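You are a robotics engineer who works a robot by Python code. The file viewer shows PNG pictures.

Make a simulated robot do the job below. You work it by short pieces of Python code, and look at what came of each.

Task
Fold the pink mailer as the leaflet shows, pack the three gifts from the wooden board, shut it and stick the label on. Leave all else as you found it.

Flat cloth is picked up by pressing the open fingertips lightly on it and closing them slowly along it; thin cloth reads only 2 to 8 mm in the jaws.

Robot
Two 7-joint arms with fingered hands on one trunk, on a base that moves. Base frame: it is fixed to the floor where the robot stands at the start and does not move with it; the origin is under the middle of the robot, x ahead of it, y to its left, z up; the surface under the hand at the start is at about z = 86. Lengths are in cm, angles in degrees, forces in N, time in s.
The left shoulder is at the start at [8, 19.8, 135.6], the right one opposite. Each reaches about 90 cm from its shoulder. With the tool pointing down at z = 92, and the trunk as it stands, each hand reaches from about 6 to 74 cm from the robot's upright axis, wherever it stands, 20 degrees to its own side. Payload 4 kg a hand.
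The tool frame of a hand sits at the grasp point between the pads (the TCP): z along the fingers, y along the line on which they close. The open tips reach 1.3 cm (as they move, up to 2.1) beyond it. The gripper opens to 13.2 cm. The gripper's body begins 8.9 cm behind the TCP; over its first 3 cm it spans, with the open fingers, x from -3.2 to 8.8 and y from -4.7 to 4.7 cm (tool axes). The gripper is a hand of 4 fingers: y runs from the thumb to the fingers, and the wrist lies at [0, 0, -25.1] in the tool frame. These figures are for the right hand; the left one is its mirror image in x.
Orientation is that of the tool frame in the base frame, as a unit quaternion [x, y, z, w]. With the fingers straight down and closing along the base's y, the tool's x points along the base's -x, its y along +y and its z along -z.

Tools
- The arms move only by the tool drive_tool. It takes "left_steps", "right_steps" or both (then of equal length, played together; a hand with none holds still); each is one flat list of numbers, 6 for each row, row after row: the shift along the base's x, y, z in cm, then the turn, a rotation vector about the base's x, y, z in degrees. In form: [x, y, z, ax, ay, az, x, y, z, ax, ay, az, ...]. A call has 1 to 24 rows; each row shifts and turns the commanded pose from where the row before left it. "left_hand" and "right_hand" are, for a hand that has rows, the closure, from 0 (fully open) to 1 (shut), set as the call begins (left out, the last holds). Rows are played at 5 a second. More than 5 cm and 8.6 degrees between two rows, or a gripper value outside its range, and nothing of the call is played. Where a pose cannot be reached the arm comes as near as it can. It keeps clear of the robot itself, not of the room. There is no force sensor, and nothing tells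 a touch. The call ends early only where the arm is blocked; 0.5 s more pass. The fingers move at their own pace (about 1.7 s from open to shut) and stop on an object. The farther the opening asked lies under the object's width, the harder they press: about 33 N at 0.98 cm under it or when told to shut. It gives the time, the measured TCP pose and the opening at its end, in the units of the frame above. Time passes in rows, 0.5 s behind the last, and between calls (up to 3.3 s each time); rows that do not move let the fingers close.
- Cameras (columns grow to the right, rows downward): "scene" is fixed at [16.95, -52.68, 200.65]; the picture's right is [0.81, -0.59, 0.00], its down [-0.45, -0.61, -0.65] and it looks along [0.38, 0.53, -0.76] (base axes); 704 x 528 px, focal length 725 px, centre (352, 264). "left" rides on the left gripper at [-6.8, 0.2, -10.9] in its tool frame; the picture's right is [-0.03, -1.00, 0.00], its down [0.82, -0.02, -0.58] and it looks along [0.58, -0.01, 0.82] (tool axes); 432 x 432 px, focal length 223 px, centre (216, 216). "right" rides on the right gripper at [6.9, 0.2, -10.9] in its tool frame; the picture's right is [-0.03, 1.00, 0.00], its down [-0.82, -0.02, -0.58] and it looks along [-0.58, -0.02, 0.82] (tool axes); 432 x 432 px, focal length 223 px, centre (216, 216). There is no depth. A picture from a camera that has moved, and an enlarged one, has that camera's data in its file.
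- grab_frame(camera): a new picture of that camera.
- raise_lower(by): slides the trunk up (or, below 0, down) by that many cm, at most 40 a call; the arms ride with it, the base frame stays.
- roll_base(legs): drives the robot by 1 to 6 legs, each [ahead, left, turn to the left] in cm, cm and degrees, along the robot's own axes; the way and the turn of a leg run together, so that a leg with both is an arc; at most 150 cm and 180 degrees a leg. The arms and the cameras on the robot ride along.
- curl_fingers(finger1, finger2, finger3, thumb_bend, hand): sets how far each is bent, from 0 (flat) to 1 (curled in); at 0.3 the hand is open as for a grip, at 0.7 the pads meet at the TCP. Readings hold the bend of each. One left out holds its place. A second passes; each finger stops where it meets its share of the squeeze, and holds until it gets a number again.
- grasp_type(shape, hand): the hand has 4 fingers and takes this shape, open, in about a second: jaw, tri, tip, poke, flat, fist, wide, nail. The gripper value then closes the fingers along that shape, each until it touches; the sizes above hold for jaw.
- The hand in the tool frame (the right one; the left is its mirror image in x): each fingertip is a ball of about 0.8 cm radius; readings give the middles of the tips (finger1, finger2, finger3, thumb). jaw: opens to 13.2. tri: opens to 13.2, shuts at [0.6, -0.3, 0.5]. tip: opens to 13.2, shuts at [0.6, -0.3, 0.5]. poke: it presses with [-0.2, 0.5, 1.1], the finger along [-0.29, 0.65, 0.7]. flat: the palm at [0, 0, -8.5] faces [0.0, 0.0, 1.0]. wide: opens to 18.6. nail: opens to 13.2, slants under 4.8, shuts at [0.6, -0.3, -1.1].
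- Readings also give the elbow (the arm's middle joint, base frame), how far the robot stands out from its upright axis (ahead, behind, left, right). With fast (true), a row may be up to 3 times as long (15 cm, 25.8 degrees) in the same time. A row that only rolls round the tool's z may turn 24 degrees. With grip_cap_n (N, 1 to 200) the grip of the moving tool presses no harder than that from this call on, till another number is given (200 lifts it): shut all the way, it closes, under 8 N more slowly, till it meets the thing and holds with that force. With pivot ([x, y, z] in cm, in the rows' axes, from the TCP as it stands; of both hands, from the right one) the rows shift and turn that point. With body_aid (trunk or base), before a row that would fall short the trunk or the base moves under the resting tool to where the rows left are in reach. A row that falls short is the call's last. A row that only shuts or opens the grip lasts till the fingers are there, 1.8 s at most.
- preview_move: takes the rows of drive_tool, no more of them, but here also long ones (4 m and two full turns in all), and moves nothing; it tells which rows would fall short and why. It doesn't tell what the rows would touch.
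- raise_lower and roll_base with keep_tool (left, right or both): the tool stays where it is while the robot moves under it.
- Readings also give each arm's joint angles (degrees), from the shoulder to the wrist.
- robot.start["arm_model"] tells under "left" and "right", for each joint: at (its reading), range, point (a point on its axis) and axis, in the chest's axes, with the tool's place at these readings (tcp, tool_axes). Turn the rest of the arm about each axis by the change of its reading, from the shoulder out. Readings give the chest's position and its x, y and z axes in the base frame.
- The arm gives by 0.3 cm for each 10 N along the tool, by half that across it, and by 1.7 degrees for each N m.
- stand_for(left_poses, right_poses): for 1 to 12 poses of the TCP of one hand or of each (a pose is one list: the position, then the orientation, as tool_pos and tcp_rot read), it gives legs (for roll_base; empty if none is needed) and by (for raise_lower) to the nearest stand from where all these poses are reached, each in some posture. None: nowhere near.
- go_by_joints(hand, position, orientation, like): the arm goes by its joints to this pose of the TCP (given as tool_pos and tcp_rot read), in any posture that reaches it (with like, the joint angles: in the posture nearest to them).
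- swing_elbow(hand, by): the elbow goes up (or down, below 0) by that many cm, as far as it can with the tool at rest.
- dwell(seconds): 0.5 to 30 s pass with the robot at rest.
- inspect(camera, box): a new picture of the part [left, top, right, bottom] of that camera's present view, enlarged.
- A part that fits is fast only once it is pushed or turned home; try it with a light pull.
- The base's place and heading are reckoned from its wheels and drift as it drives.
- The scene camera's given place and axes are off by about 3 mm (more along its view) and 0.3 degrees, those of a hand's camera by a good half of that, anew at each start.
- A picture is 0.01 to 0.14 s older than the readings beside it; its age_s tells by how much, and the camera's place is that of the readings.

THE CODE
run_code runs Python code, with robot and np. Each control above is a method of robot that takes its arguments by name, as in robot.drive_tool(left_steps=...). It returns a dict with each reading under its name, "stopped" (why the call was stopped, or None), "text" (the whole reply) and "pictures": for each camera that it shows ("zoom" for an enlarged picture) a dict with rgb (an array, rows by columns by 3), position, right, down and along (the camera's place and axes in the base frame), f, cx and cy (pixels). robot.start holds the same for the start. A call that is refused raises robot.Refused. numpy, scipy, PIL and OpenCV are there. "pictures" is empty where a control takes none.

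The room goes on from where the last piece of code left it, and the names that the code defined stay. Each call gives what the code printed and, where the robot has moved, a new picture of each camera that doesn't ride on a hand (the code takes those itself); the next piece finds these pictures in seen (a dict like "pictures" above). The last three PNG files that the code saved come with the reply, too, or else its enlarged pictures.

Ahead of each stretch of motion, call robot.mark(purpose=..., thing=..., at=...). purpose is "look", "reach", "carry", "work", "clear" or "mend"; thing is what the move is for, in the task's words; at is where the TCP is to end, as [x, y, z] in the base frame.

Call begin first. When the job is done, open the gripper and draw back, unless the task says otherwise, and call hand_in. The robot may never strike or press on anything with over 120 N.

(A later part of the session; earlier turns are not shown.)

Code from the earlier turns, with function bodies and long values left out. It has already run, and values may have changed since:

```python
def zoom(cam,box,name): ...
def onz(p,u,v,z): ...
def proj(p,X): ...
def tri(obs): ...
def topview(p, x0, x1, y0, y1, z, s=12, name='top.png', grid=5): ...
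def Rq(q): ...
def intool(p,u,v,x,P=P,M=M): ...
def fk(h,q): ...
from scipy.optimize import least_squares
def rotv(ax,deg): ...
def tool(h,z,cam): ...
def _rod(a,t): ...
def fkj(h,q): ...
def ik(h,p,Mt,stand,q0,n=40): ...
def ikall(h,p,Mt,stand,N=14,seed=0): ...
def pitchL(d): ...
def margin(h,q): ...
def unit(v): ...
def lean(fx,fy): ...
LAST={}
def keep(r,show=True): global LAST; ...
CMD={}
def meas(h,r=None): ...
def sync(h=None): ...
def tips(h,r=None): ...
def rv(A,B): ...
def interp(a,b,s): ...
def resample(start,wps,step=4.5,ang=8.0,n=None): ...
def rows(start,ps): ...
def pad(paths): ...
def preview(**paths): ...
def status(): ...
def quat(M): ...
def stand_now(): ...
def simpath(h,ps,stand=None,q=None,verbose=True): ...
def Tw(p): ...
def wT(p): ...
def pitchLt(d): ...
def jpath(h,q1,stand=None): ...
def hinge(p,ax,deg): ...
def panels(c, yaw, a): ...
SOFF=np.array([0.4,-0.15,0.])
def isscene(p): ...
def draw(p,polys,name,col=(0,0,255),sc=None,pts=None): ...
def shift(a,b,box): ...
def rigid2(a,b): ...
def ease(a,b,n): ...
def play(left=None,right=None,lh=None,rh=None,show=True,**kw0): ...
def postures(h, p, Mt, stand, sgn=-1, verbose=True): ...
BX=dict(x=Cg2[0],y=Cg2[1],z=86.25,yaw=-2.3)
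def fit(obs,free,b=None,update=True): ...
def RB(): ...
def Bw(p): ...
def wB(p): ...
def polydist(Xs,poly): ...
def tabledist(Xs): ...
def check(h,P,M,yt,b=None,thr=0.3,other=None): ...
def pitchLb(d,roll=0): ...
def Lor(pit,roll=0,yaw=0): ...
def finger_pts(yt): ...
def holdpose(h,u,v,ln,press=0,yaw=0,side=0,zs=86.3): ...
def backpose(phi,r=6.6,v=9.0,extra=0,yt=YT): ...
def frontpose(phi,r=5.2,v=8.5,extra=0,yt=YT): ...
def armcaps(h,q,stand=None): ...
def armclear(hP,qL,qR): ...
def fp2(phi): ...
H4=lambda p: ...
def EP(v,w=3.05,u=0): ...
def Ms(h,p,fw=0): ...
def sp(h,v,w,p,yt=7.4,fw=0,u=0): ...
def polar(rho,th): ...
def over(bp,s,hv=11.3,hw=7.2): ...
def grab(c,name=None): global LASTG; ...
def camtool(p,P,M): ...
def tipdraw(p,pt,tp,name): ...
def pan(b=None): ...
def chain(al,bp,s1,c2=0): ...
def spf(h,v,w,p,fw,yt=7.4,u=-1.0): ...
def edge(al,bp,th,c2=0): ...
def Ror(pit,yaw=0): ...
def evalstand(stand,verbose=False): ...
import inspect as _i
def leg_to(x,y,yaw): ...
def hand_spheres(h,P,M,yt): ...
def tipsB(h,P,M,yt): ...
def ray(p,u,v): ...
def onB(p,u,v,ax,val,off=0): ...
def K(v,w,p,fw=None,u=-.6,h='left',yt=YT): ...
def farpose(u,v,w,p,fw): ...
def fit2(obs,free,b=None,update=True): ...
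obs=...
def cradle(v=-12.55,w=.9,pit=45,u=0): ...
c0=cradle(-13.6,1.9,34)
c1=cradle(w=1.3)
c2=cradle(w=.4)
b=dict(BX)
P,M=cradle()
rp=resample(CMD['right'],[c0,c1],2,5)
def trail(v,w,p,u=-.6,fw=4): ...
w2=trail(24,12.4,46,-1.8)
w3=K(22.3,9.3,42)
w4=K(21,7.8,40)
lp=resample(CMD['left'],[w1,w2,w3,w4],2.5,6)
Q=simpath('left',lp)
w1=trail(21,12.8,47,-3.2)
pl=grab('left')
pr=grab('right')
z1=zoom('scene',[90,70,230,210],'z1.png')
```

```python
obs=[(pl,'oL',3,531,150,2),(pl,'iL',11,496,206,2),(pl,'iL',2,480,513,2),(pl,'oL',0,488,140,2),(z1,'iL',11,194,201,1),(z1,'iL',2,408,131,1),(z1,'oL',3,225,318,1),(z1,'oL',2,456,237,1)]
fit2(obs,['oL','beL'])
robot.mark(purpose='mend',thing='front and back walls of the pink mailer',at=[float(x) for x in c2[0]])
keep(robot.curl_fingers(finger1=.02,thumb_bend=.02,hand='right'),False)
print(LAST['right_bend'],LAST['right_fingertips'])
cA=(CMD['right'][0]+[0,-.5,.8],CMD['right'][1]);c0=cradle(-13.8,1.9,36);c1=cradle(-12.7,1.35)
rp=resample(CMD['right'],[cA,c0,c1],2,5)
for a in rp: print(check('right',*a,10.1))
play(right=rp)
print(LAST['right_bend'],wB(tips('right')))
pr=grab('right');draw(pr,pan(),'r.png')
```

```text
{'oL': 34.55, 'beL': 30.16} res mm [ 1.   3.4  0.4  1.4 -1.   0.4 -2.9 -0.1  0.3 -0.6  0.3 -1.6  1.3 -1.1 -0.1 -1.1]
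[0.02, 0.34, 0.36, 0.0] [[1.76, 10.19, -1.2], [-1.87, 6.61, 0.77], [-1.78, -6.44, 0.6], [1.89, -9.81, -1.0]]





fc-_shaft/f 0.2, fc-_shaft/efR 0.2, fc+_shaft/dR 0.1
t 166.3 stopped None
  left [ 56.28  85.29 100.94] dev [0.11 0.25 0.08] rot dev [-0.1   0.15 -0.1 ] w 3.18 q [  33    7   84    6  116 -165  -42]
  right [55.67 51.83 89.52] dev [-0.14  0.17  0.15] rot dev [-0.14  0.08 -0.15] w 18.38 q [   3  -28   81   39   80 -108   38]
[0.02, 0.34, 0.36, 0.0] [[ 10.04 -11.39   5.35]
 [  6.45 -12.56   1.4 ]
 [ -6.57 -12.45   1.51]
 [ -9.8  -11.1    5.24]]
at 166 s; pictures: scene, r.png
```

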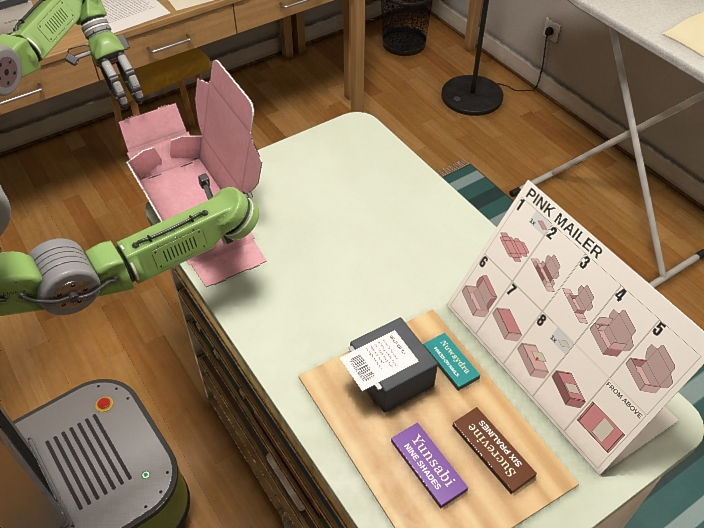

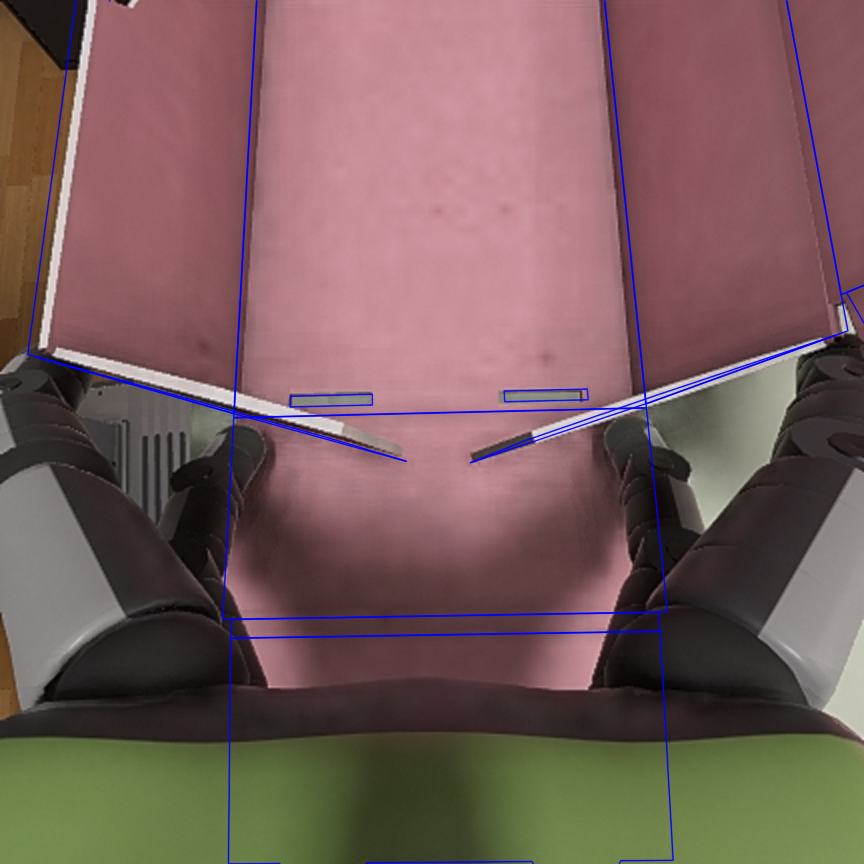

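```python
c2=cradle(-12.62,.15,u=.08)
play(right=[interp(c1,c2,.5),c2])
print(wB(tips('right')).tolist())
keep(robot.curl_fingers(finger1=.12,thumb_bend=.16,hand='right'),False);status()
print(LAST['right_bend'],LAST['right_fingertips'],wB(tips('right')))
pr=grab('right');draw(pr,pan(),'r.png');pl=grab('left');draw(pl,pan(),'l.png')
```

```text
t 167.2 stopped None
  left [ 56.14  85.22 100.95] dev [-0.03  0.18  0.09] rot dev [-0.11 -0.02  0.09] w 3.18 q [  33    7   84    6  116 -165  -42]
  right [55.9  51.73 88.99] dev [ 0.   -0.    0.82] rot dev [ 0.02 -0.4  -0.26] w 18.38 q [   3  -26   79   38   79 -107   37]
[[10.25854682259201, -11.495938323261768, 4.904761605683774], [6.55136366692213, -12.621067992302352, 0.9037397014495383], [-6.3398670416251965, -12.605296322567852, 1.0254856395352334], [-9.578764758519712, -11.172615891751779, 4.6315733204786795]]
t 168.3 stopped None
  left [ 56.13  85.19 100.96] dev [-0.04  0.15  0.1 ] rot dev [-0.11 -0.06 -0.02] w 3.18 q [  33    7   84    6  116 -165  -42]
  right [55.85 51.76 89.04] dev [-0.05  0.03  0.87] rot dev [ 0.28 -0.22 -0.09] w 16.07 q [   3  -26   79   38   80 -108   37]
[0.11, 0.35, 0.36, 0.21] [[1.85, 9.4, -0.58], [-1.77, 6.52, 0.83], [-1.83, -6.42, 0.72], [1.82, -8.23, 0.14]] [[  9.42 -10.94   4.55]
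 [  6.55 -12.48   0.97]
 [ -6.39 -12.58   0.96]
 [ -8.2  -10.43   3.96]]
at 168 s; pictures: scene, r.png, l.png
```

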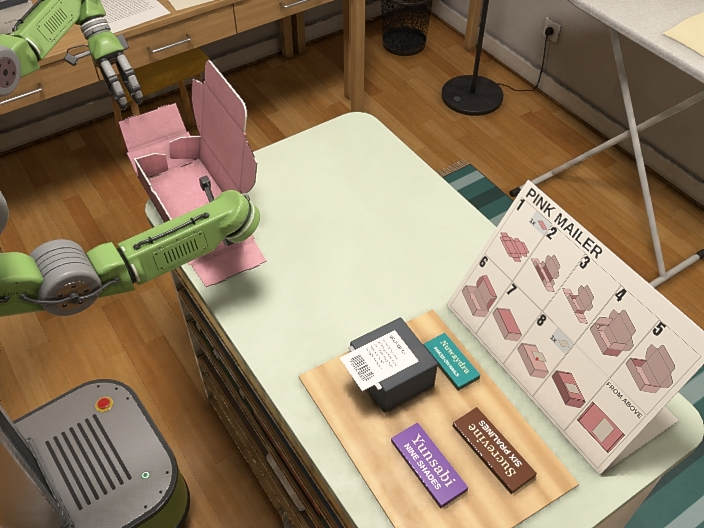

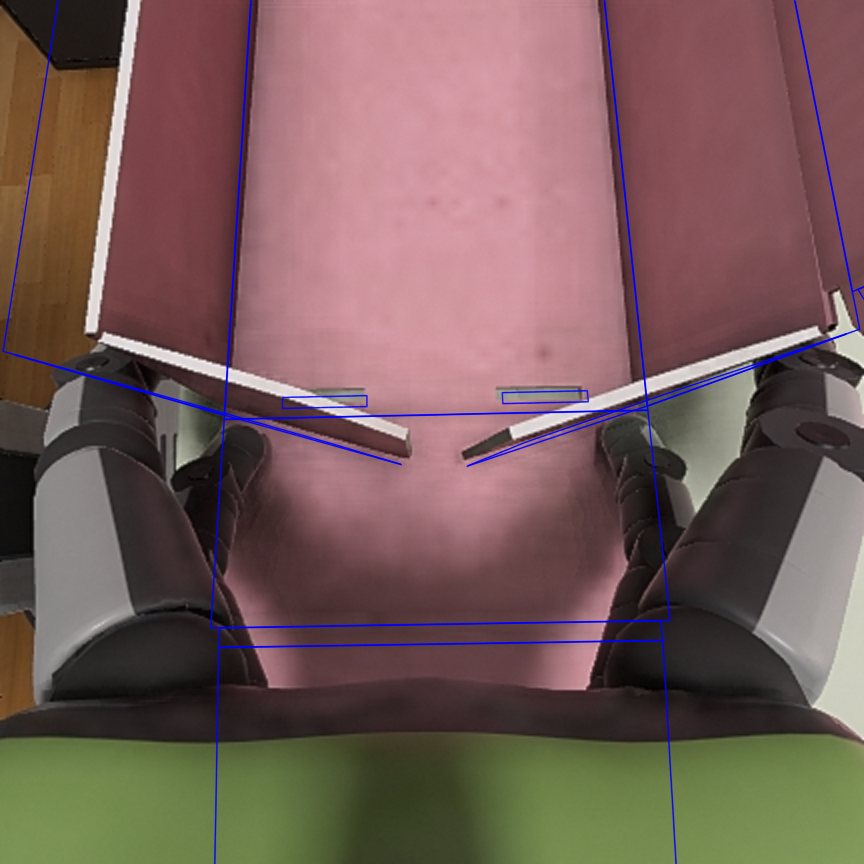

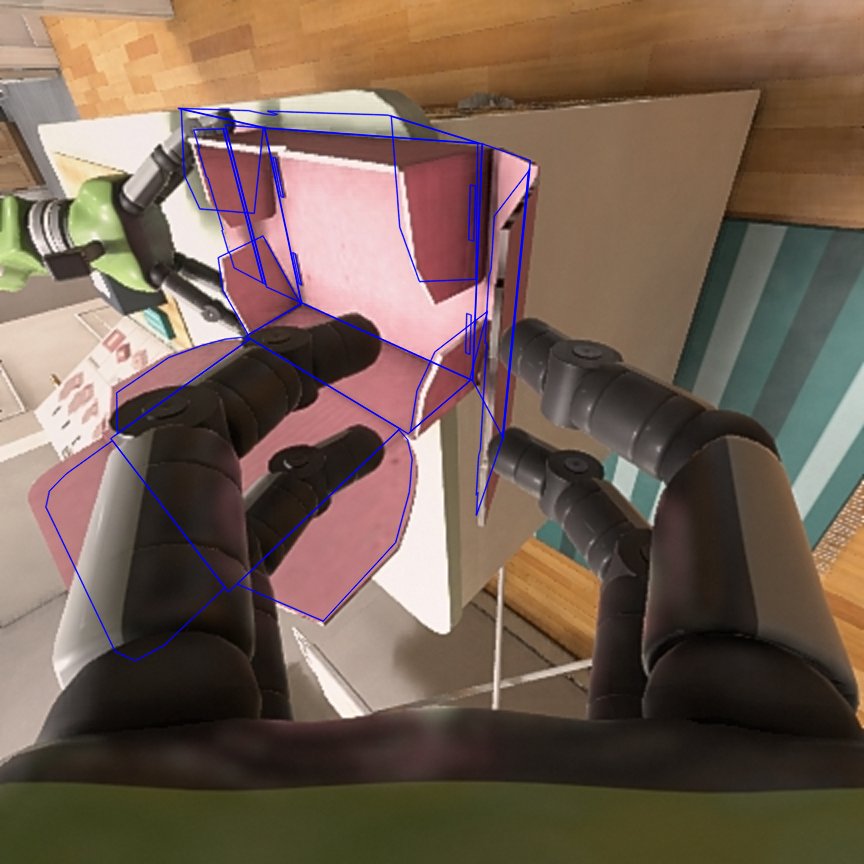

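```python
obs=[(pr,'f',1,92,334,2),(pr,'f',(1,2),131,0,2),(pr,'b',1,831,326,2),(pr,'lid',0,832,294,2),(pr,'base',(1,2),604,20,2),(pr,'base',(0,3),254,20,2),(pr,'slotR1',0,497,401,2),(pr,'slotR1',2,581,387,2),(pr,'slotR-1',3,364,388,2),(pr,'efR',4,409,456,2),(pr,'ebR',4,464,457,2),
(pl,'f',7,398,167,2),(pl,'b',2,415,438,2),(pl,'oL',3,537,167,2),(pl,'iL',11,504,222,2),(pl,'iL',2,484,523,2),(pl,'oL',0,493,147,2),(pl,'dL',5,326,623,2),(pl,'efL',3,433,302,2),(pl,'base',2,479,385,2),(pl,'base',1,304,305,2)]
fit2(obs,['x','y','yaw','f','b','oL','beL','efR','ebR','lid','efL'])
draw(pl,pan(),'l.png');draw(pr,pan(),'r.png')
print([np.round(wB(p),1).tolist() for p in pan()['iL'][[0,1,2,11]]],[np.round(wB(p),1).tolist() for p in pan()['dL']],wB(tips('left')))
```

```text
{'x': 56.87, 'y': 64.04, 'yaw': -5.31, 'f': 93.05, 'b': 82.02, 'oL': 36.1, 'beL': 27.96, 'efR': 72.52, 'ebR': 70.67, 'lid': -6.95, 'efL': 88.54} res mm [-2.  -5.2  0.7  2.9 -7.1 -0.1 -6.7 -1.3  1.4  0.9 -7.8  1.4  0.7  0.2  1.6  0.2  0.1 -0.3  0.1 -1.3  2.7 -3.4 -4.3  0.1 -1.2  0.6  1.2 -1.2 -0.1
 -1.7 -0.6 -0.6  0.7  0.  -0.  -1.8 -1.5 -0.3 -1.9]
[[-7.2, 17.3, 4.6], [7.2, 17.3, 4.6], [6.9, 20.2, 10.5], [-6.8, 20.2, 10.5]] [[8.4, 10.4, 6.8], [8.5, 11.6, 7.1], [8.7, 13.0, 8.0], [9.2, 14.6, 9.9], [10.0, 16.3, 12.7], [11.4, 16.3, 18.0], [11.9, 10.4, 20.0]] [[-4.56 18.77 15.79]
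 [-0.92 18.81 16.14]
 [-0.74 22.38 12.89]
 [-4.34 22.35 12.52]]
at 168 s; pictures: l.png, r.png
```

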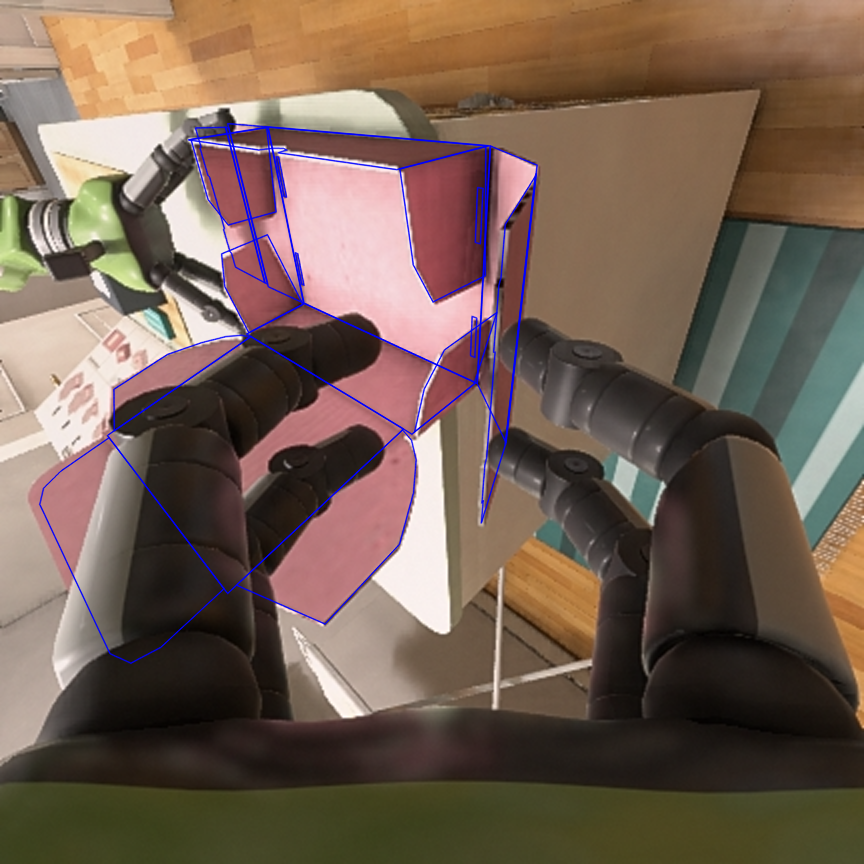

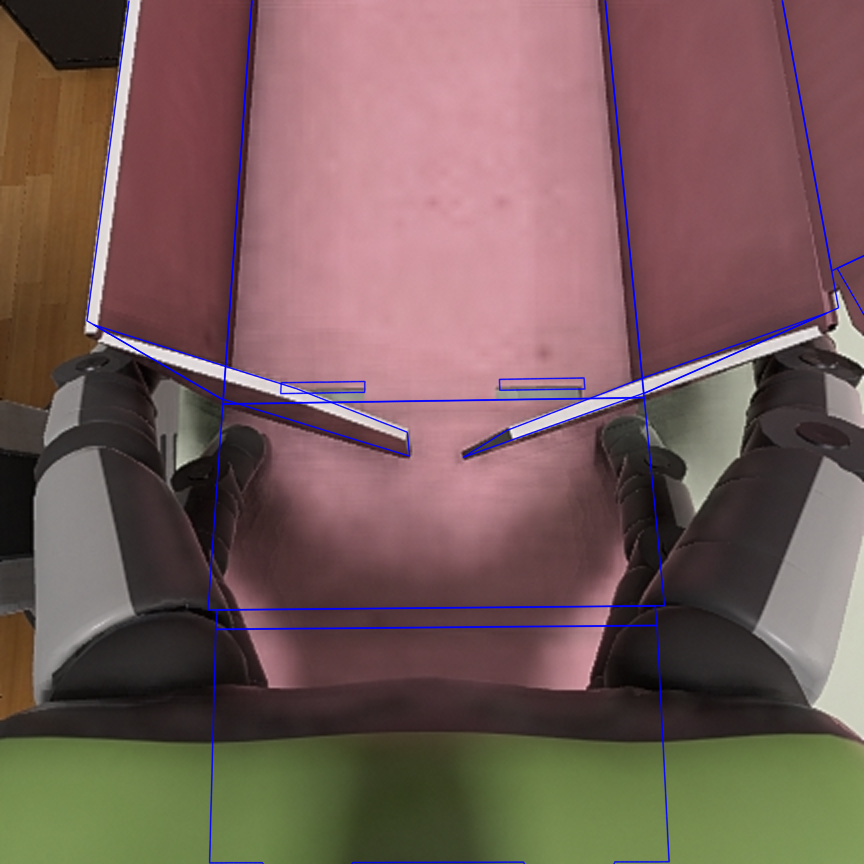

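```python
keep(robot.curl_fingers(thumb_bend=.115,hand='right'),False)
keep(robot.curl_fingers(finger1=.16,hand='right'),False);status()
print(LAST['right_bend'],LAST['right_fingertips'])
pr=grab('right');draw(pr,pan(),'r.png');pl=grab('left');draw(pl,pan(),'l.png')
```

```text
t 170.0 stopped None
  left [ 56.18  85.18 100.96] dev [0.01 0.14 0.1 ] rot dev [-0.11  0.08  0.05] w 3.18 q [  33    7   84    6  116 -165  -42]
  right [55.97 51.76 89.02] dev [0.07 0.03 0.85] rot dev [ 0.46 -0.35 -0.23] w 15.44 q [   3  -26   79   38   80 -107   36]
[0.18, 0.35, 0.35, 0.22] [[1.74, 8.57, -0.04], [-1.78, 6.53, 0.78], [-1.77, -6.46, 0.64], [1.78, -8.27, 0.06]]
at 170 s; pictures: scene, r.png, l.png
```

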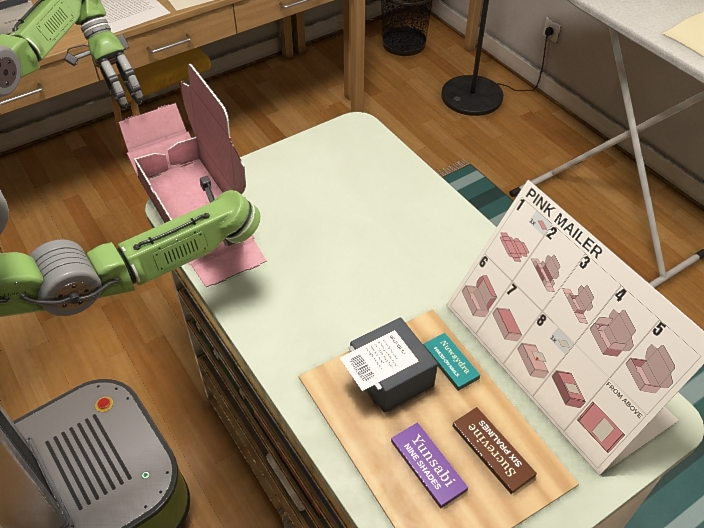

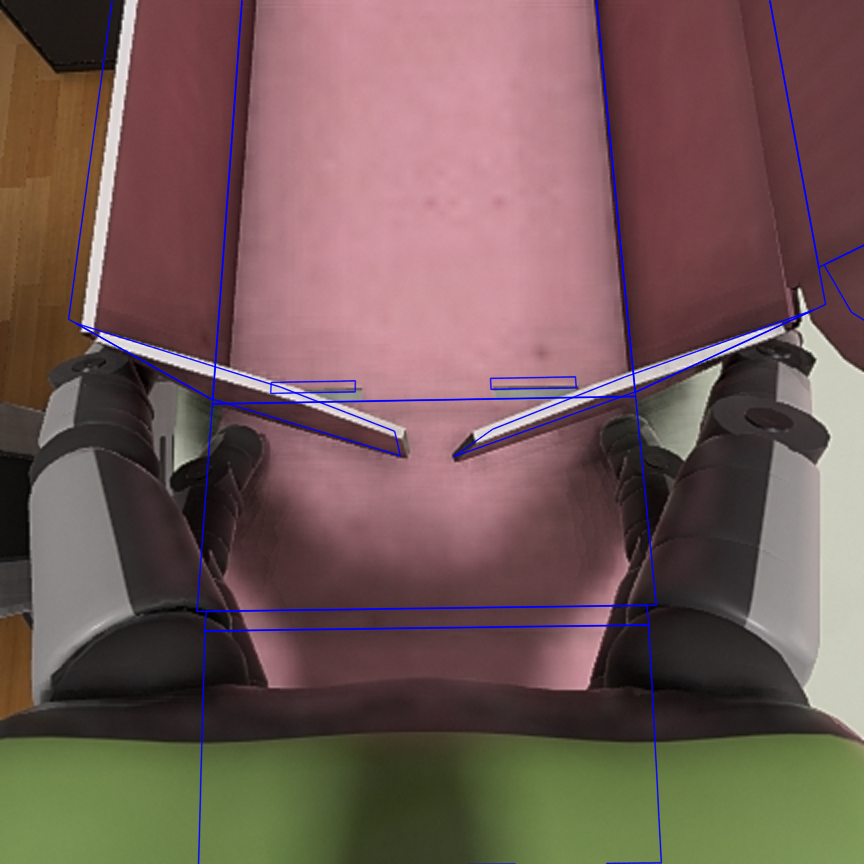

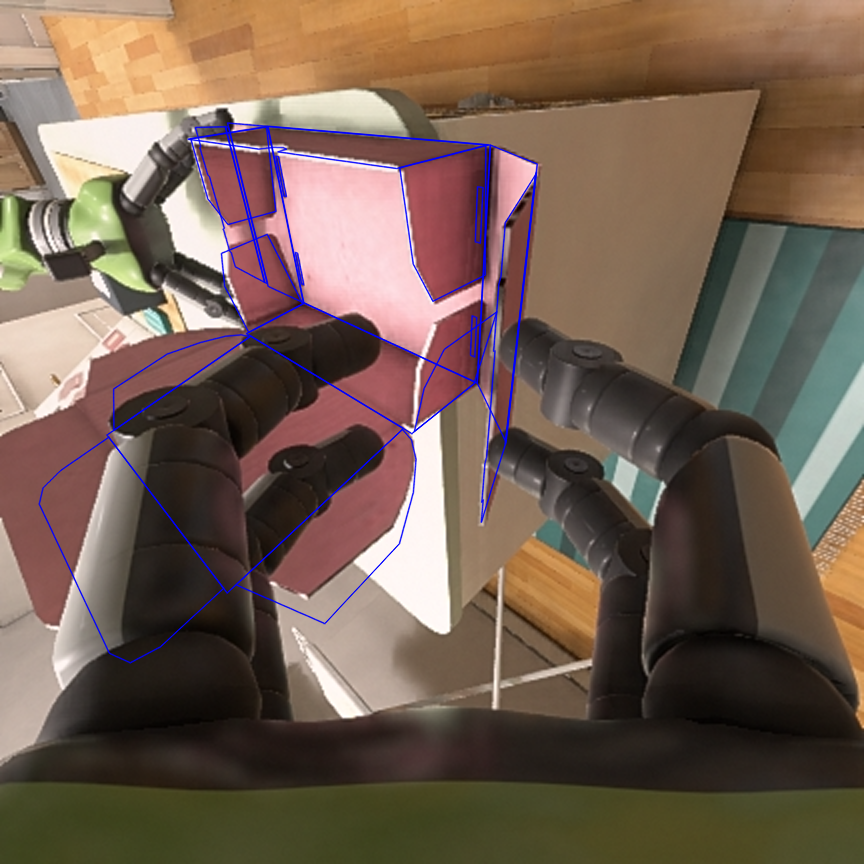

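```python
za=zoom('right',[20,0,200,180],'za.png');zb=zoom('right',[240,0,420,180],'zb.png');zc=zoom('left',[170,60,290,270],'zc.png')
```

```text
at 170 s; pictures: za.png, zb.png, zc.png
```

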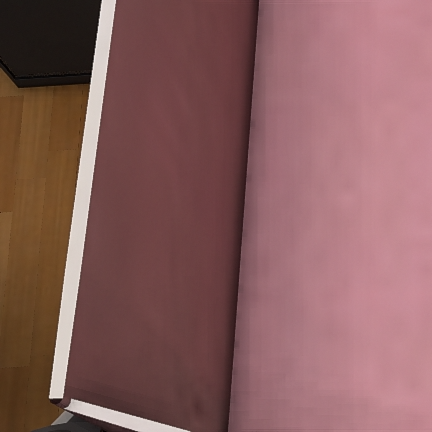

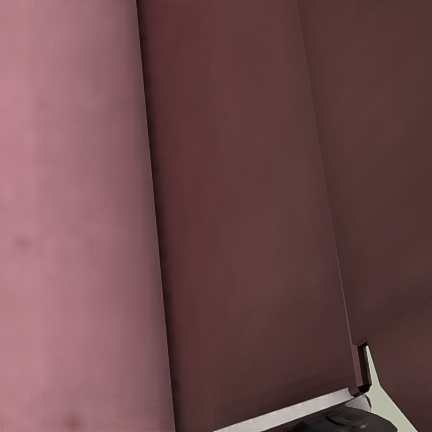

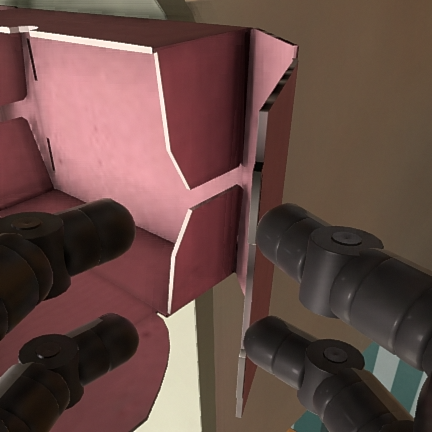

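```python
for nm,p,pts,w in [('front base',za,[(259,5),(229,428)],.1),('front top',za,[(115,3),(63,398)],6.7),('back base',zb,[(137,5),(174,428)],.1),('back top',zb,[(298,5),(351,342)],6.7)]:
    print(nm,[onB(p,u,v,2,w) for u,v in pts])
print('L cam: f top',onB(zc,153,52,2,6.7),onB(zc,40,35,2,6.7),'b top',onB(zc,162,316,2,6.7),'ear ends top',onB(zc,190,189,1,11.2),onB(zc,190,209,1,11.2),'bottom',onB(zc,240,167,2,.3),onB(zc,241,184,2,.3),'base corners',onB(zc,250,28,2,0),onB(zc,237,272,2,0))
```

```text
front base [array([-6.79,  5.74,  0.1 ]), array([-6.86, -9.7 ,  0.1 ])]
front top [array([-6.5 , -3.28,  6.7 ]), array([ -6.56, -11.53,   6.7 ])]
back base [array([7.28, 5.29, 0.1 ]), array([ 7.16, -9.98,  0.1 ])]
back top [array([ 7.39, -3.77,  6.7 ]), array([  7.36, -10.8 ,   6.7 ])]
L cam: f top [-7.03 11.4   6.7 ] [-7.07  2.27  6.7 ] b top [ 8.03 10.87  6.7 ] ear ends top [ 0.08 11.2   4.24] [ 1.3  11.2   4.26] bottom [-0.22 11.67  0.3 ] [ 0.81 11.82  0.3 ] base corners [-7.37 11.59  0.  ] [ 7.44 11.7   0.  ]
at 170 s; pictures: none, as the robot has not moved
```

```python
BX.update(f=91.5,b=87,ebL=84,y=64.1)
KS=[(22.9,12.4,44),(22.7,9.0,41),(20.3,8.0,40),(17.9,8.8,40),(15.05,10.1,42),(11.95,10.55,45),(9.1,10.05,49)]
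wp=[K(*k) for k in KS]
lp=resample(CMD['left'],wp[:3],2.6,6)+resample(wp[2],wp[3:],1.8,6)
Q=simpath('left',lp);print(np.round(Q[::3]).astype(int))
robot.mark(purpose='work',thing='left side wall of the pink mailer',at=[float(x) for x in wp[-1][0]])
play(left=lp)
print(LAST['right_fingertips'],wB(tips('left')))
BX.update(oL=89,beL=50,c2L=10,efL=90,ebL=90)
pr=grab('right');pl=grab('left');draw(pl,pan(),'l.png');z1=zoom('scene',[90,70,230,210],'z1.png')
```

```text
left max err 0.00 at 0 qmin [  21   -7   48    6   95 -160  -63] qmax [  36   27   80   24  111 -140  -49] end [  21   -7   80   24   95 -140  -55] elbow minz 114
[[  34   13   74    6  111 -160  -49]
 [  36   27   48   11  104 -151  -63]
 [  31   14   61   12  105 -149  -59]
 [  26    1   75   17  101 -145  -55]]
t 173.1 stopped None
  left [57.27 75.65 95.1 ] dev [-0.14  0.27  0.03] rot dev [-0.43 -0.09 -0.56] w 3.23 q [  22   -7   74   32  101 -147  -48]
  right [55.95 51.79 89.01] dev [0.05 0.06 0.84] rot dev [-0.16 -0.28 -0.12] w 16.49 q [   3  -26   78   39   79 -108   37]
[[1.85, 9.18, -0.42], [-1.81, 6.54, 0.78], [-1.77, -6.46, 0.64], [1.79, -8.96, -0.3]] [[-2.58  9.4   9.93]
 [ 1.06  9.28 10.21]
 [ 1.32 12.98  7.11]
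 [-2.28 13.    6.7 ]]
at 173 s; pictures: scene, l.png, z1.png
```

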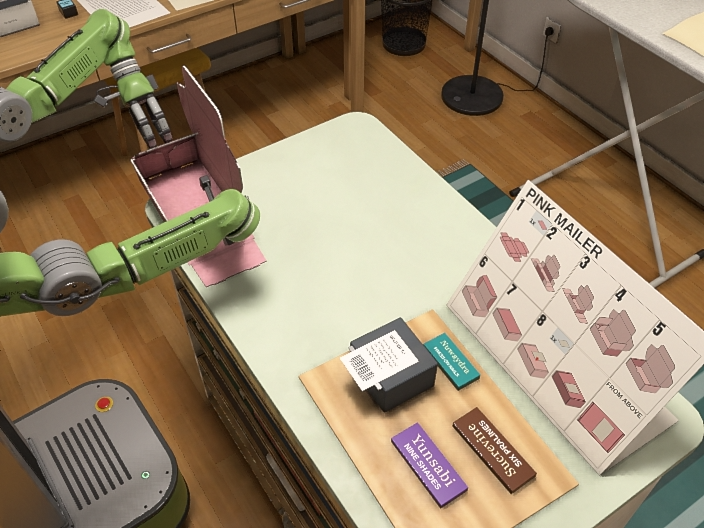

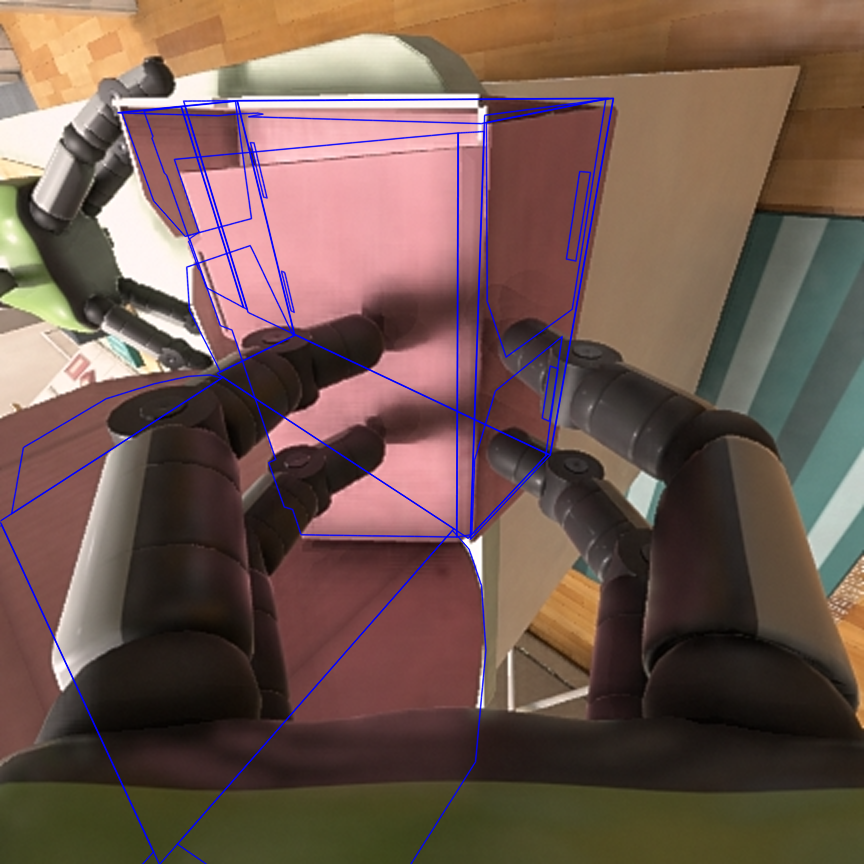

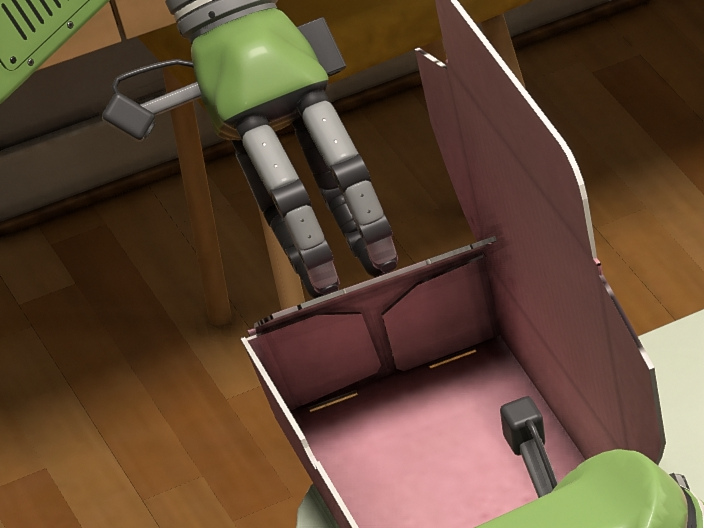

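```python
KS2=[(8.1,9.1,60),(7.7,8.1,70),(7.45,6.73,82),(7.42,4.92,90)]
wp=[K(*k,u=-.4) for k in KS2]
lp=resample(CMD['left'],wp,1.2,5.5)
Q=simpath('left',lp)
robot.mark(purpose='work',thing='left inner wall of the pink mailer',at=[float(x) for x in wp[-1][0]])
r=play(left=lp)
print(LAST['right_fingertips'],LAST['left_fingertips'],wB(tips('left')))
BX.update(oL=90,beL=135,c2L=50,f=87)
pr=grab('right');pl=grab('left');draw(pl,pan(),'l.png');z1=zoom('scene',[90,70,230,210],'z1.png')
```

```text
left max err 0.00 at 0 qmin [  -2  -21   76   35   47 -142  -50] qmax [  19  -10   80   53   92 -129  -47] end [  -2  -21   77   53   47 -129  -47] elbow minz 110
t 175.2 stopped None
  left [57.21 74.17 92.01] dev [-0.12  0.2   0.34] rot dev [-0.17 -0.08 -0.33] w 3.23 q [  -1  -19   70   61   51 -136  -44]
  right [55.95 51.78 89.01] dev [0.05 0.05 0.84] rot dev [ 0.2  -0.29 -0.12] w 16.38 q [   3  -26   78   39   79 -108   37]
[[1.86, 8.83, -0.15], [-1.81, 6.54, 0.78], [-1.77, -6.46, 0.64], [1.79, -9.1, -0.42]] [[-1.74, 2.53, 0.58], [1.86, 2.48, 0.57], [1.83, -2.35, 0.46], [-1.79, -2.42, 0.55]] [[-2.28  7.54  5.01]
 [ 1.3   7.57  5.4 ]
 [ 1.29 12.4   5.49]
 [-2.3  12.49  5.02]]
at 175 s; pictures: scene, l.png, z1.png
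```

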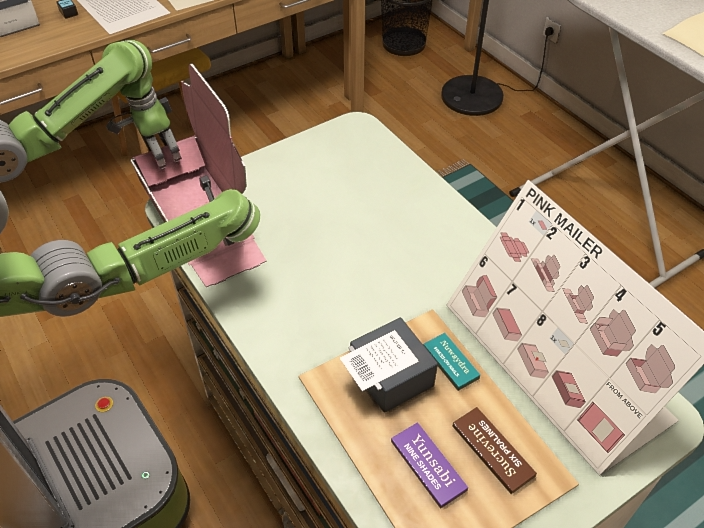

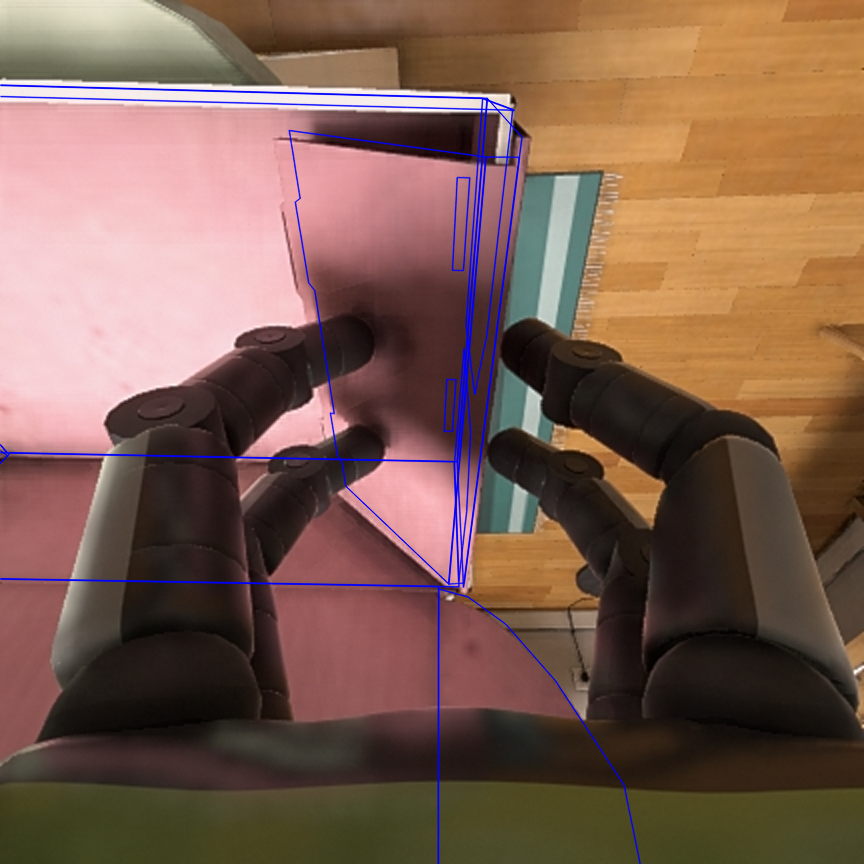

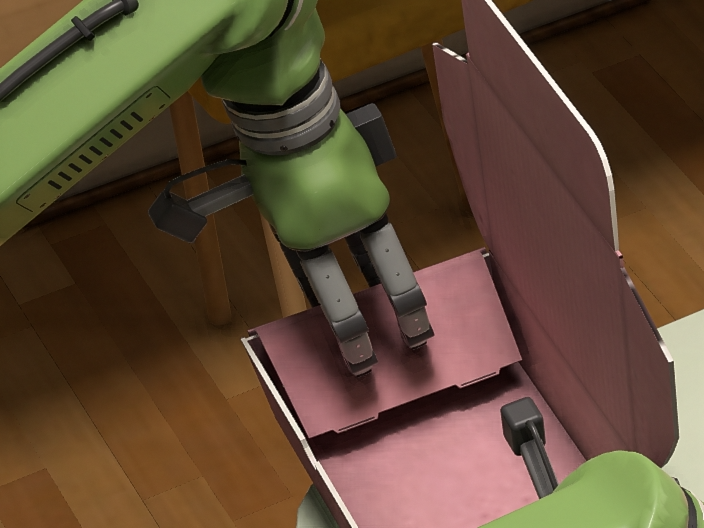

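```python
k8=K(7.55,2.9,90,u=-.2)
play(left=resample(CMD['left'],[k8],n=3),show=False)
pl0=grab('left','l0.png')
pin=(Bw([-.25,11.15,3.3]),k8[1])
r=play(left=[interp(k8,pin,.8),pin,pin,pin],lh=1.0)
print(r['text'][:600])
print(LAST['right_fingertips'],LAST['left_fingertips'],wB(tips('left')))
BX.update(oL=90,beL=178,c2L=88)
pr=grab('right');pl=grab('left');draw(pl,pan(),'l.png');z1=zoom('scene',[120,120,210,210],'z1.png')
```

```text
t 177.5 stopped None
  left [57.5  75.37 89.68] dev [-0.15  0.14  0.13] rot dev [-0.05  0.03 -0.21] w 1.08 q [   0  -18   66   62   48 -131  -49]
  right [55.97 51.79 89.01] dev [0.07 0.06 0.84] rot dev [ 0.2  -0.29 -0.12] w 16.38 q [   3  -26   78   39   79 -108   37]
clock: 177.5
left_tool_pos: [57.5, 75.37, 89.68]
left_tcp_rot: [0.997, -0.048, 0.052, 0.003]
left_width: 1.08
left_shape: jaw
left_bend: [0.58, 0.58, 0.69, 0.7]
left_fingertips: [[-1.78, 2.82, 0.61], [1.81, 2.73, 0.65], [1.89, -0.92, 0.58], [-1.78, -0.81, 0.68]]
left_joint angles: [0.5, -17.5, 65.6, 61.7, 48.4, -131.0, -48.7]
left_elbow: [24.91, 75.23, 107.43]
right_tool_pos: [55.97, 51.79, 89.01]
right_tcp_rot: [0.68, 0.624, 0.285, -0.258]
right_width: 16.38
right_shape: fingers
right_bend: [0.16, 0.35, 0.35, 0.17]
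right_fingertips: [[1.86, 8.83, -0.15], [-1.81, 6.54, 0.78], [-1.77, -6.46, 0.
[[1.86, 8.83, -0.15], [-1.81, 6.54, 0.78], [-1.77, -6.46, 0.64], [1.79, -9.1, -0.42]] [[-1.78, 2.82, 0.61], [1.81, 2.73, 0.65], [1.89, -0.92, 0.58], [-1.78, -0.81, 0.68]] [[-2.13  8.47  2.64]
 [ 1.44  8.54  2.97]
 [ 1.53 12.19  3.05]
 [-2.11 12.1   2.57]]
at 177 s; pictures: scene, l0.png, l.png, z1.png
```

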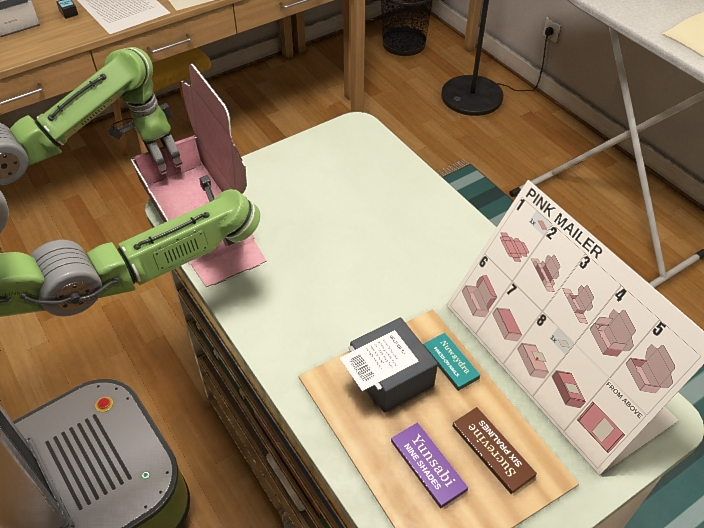

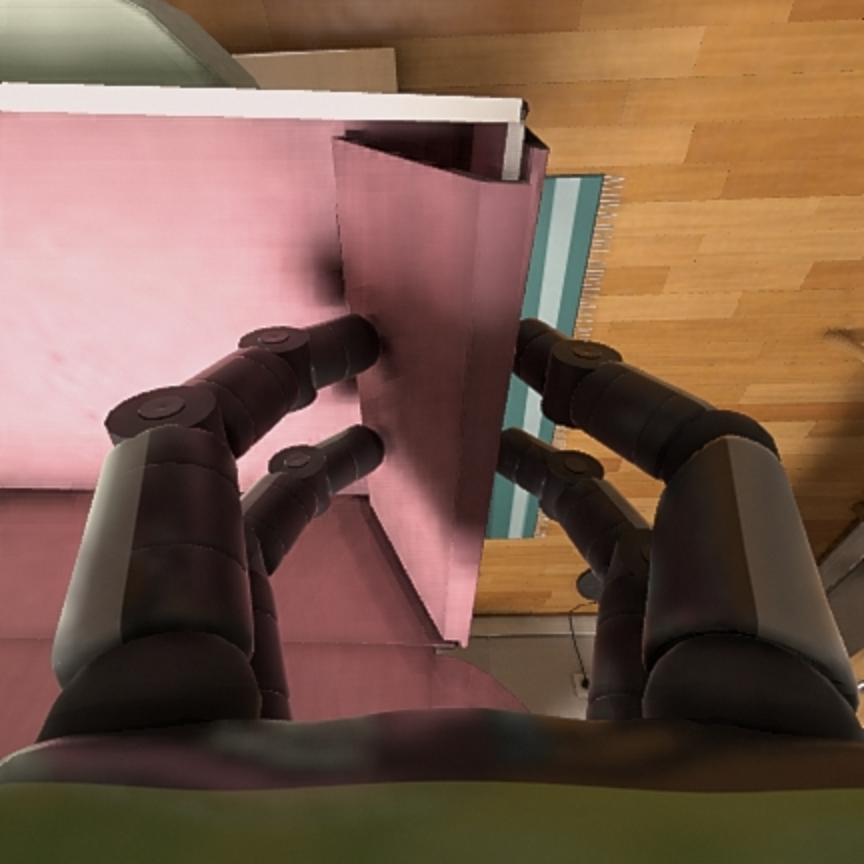

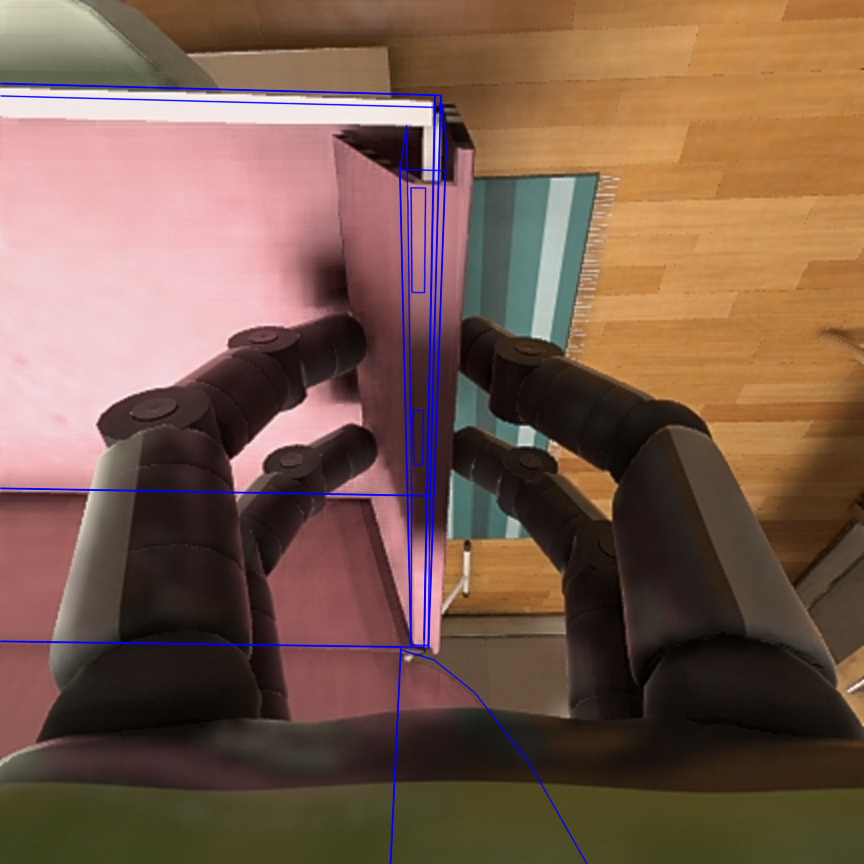

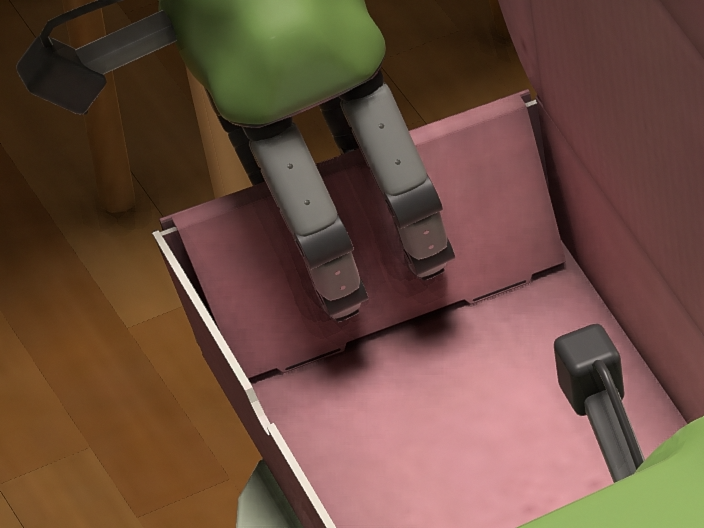

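```python
z1=zoom('scene',[145,155,205,200],'z1.png');z2=zoom('left',[150,30,260,140],'z2.png');print(r['text'][600:])
```

```text
64], [1.79, -9.1, -0.42]]
right_joint angles: [2.7, -25.6, 77.8, 39.0, 79.4, -107.6, 37.0]
right_elbow: [23.39, 35.17, 109.62]
left joints allow a turn about the tool's z of: [140.0, -230.0]
trunk travel left (down, up): [-72.8, 11.2]
robot x, y, heading: [7.06, 55.58, 0.3]
stands out: [58.6, 27.5, 27.5, 27.5]
chest position: [7.32, 55.27, 132.2]
chest axes: [[1.0, 0.0076, 0.0001], [-0.0076, 1.0, -0.0001], [-0.0001, 0.0001, 1.0]]
at 177 s; pictures: z1.png, z2.png
```

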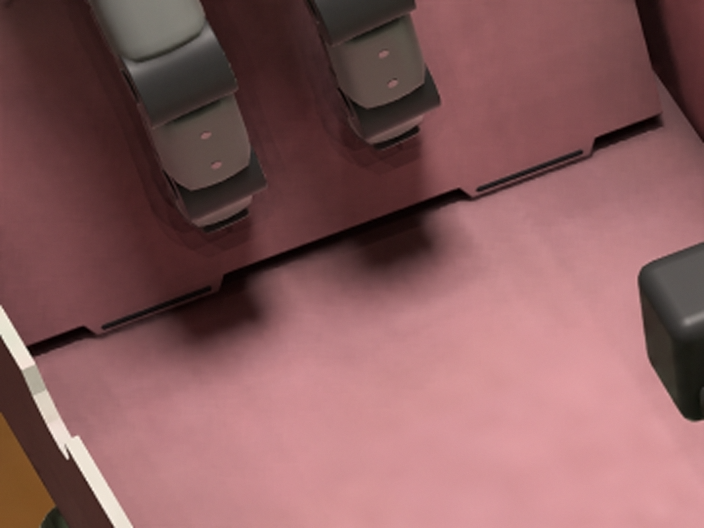

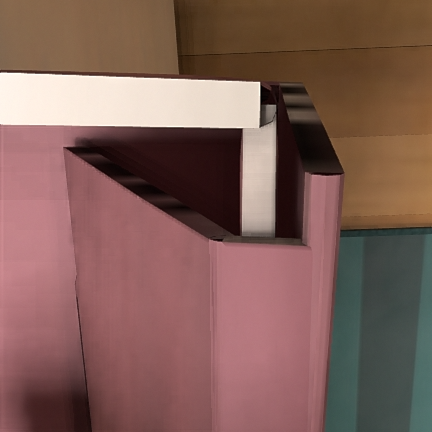

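```python
r=robot.grab_frame(camera='left');print({k:r[k] for k in r if k.startswith('left') or k=='clock'})
print('f top inner/outer',onB(z2,259,127,2,6.7),onB(z2,259,82,2,6.7))
for w in (6.8,7.0,7.2): print(w,'outer top',onB(z2,306,175,2,w),onB(z2,343,175,2,w),'strip',onB(z2,305,246,2,w),onB(z2,213,240,2,w),'ear',onB(z2,243,200,2,6.5),onB(z2,275,200,2,6.5))
print('inner bottom corner',onB(z2,64,148,2,.4),onB(z2,64,148,0,-6.8),'outer bottom',onB(z2,281,84,2,0),onB(z2,304,84,2,0))
print('scene tabs',[onB(z1,u,v,2,.1,SOFF) for u,v in [(100,335),(218,293),(473,198),(592,153)]])
```

```text
{}
f top inner/outer [-7.62 11.21  6.7 ] [-7.86 11.21  6.7 ]
6.8 outer top [-7.37 11.53  6.8 ] [-7.38 11.78  6.8 ] strip [-6.95 11.55  6.8 ] [-6.97 10.9   6.8 ] ear [-7.17 11.11  6.5 ] [-7.17 11.33  6.5 ]
7.0 outer top [-7.4  11.52  7.  ] [-7.41 11.76  7.  ] strip [-6.99 11.54  7.  ] [-7.02 10.91  7.  ] ear [-7.17 11.11  6.5 ] [-7.17 11.33  6.5 ]
7.2 outer top [-7.43 11.51  7.2 ] [-7.44 11.74  7.2 ] strip [-7.04 11.53  7.2 ] [-7.06 10.92  7.2 ] ear [-7.17 11.11  6.5 ] [-7.17 11.33  6.5 ]
inner bottom corner [-6.62  8.72  0.4 ] [-6.8   8.97  1.71] outer bottom [-7.3  11.46  0.  ] [-7.31 11.75  0.  ]
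scene tabs [array([-5.17,  8.15,  0.1 ]), array([-2.75,  8.11,  0.1 ]), array([2.61, 8.13, 0.1 ]), array([5.15, 8.15, 0.1 ])]
at 177 s; pictures: none, as the robot has not moved
```

```python
keep(robot.dwell(seconds=0.5),False);status()
print(LAST['left_bend'],LAST['left_fingertips'])
pl=grab('left');draw(pl,pan(),'l.png');z1=zoom('scene',[145,155,205,200],'z1.png')
```

```text
t 178.0 stopped None
  left [57.37 75.68 89.57] dev [-0.28  0.45  0.02] rot dev [ 0.07  0.15 -0.19] w 0.94 q [   1  -18   66   62   48 -131  -49]
  right [55.98 51.75 89.  ] dev [0.08 0.02 0.83] rot dev [-0.16 -0.28 -0.12] w 16.4 q [   3  -26   78   39   79 -108   37]
[0.67, 0.67, 0.73, 0.74] [[-1.78, 1.59, 0.19], [1.72, 1.65, 0.26], [1.87, -0.15, 0.18], [-1.77, -0.26, 0.2]]
at 178 s; pictures: scene, l.png, z1.png
```

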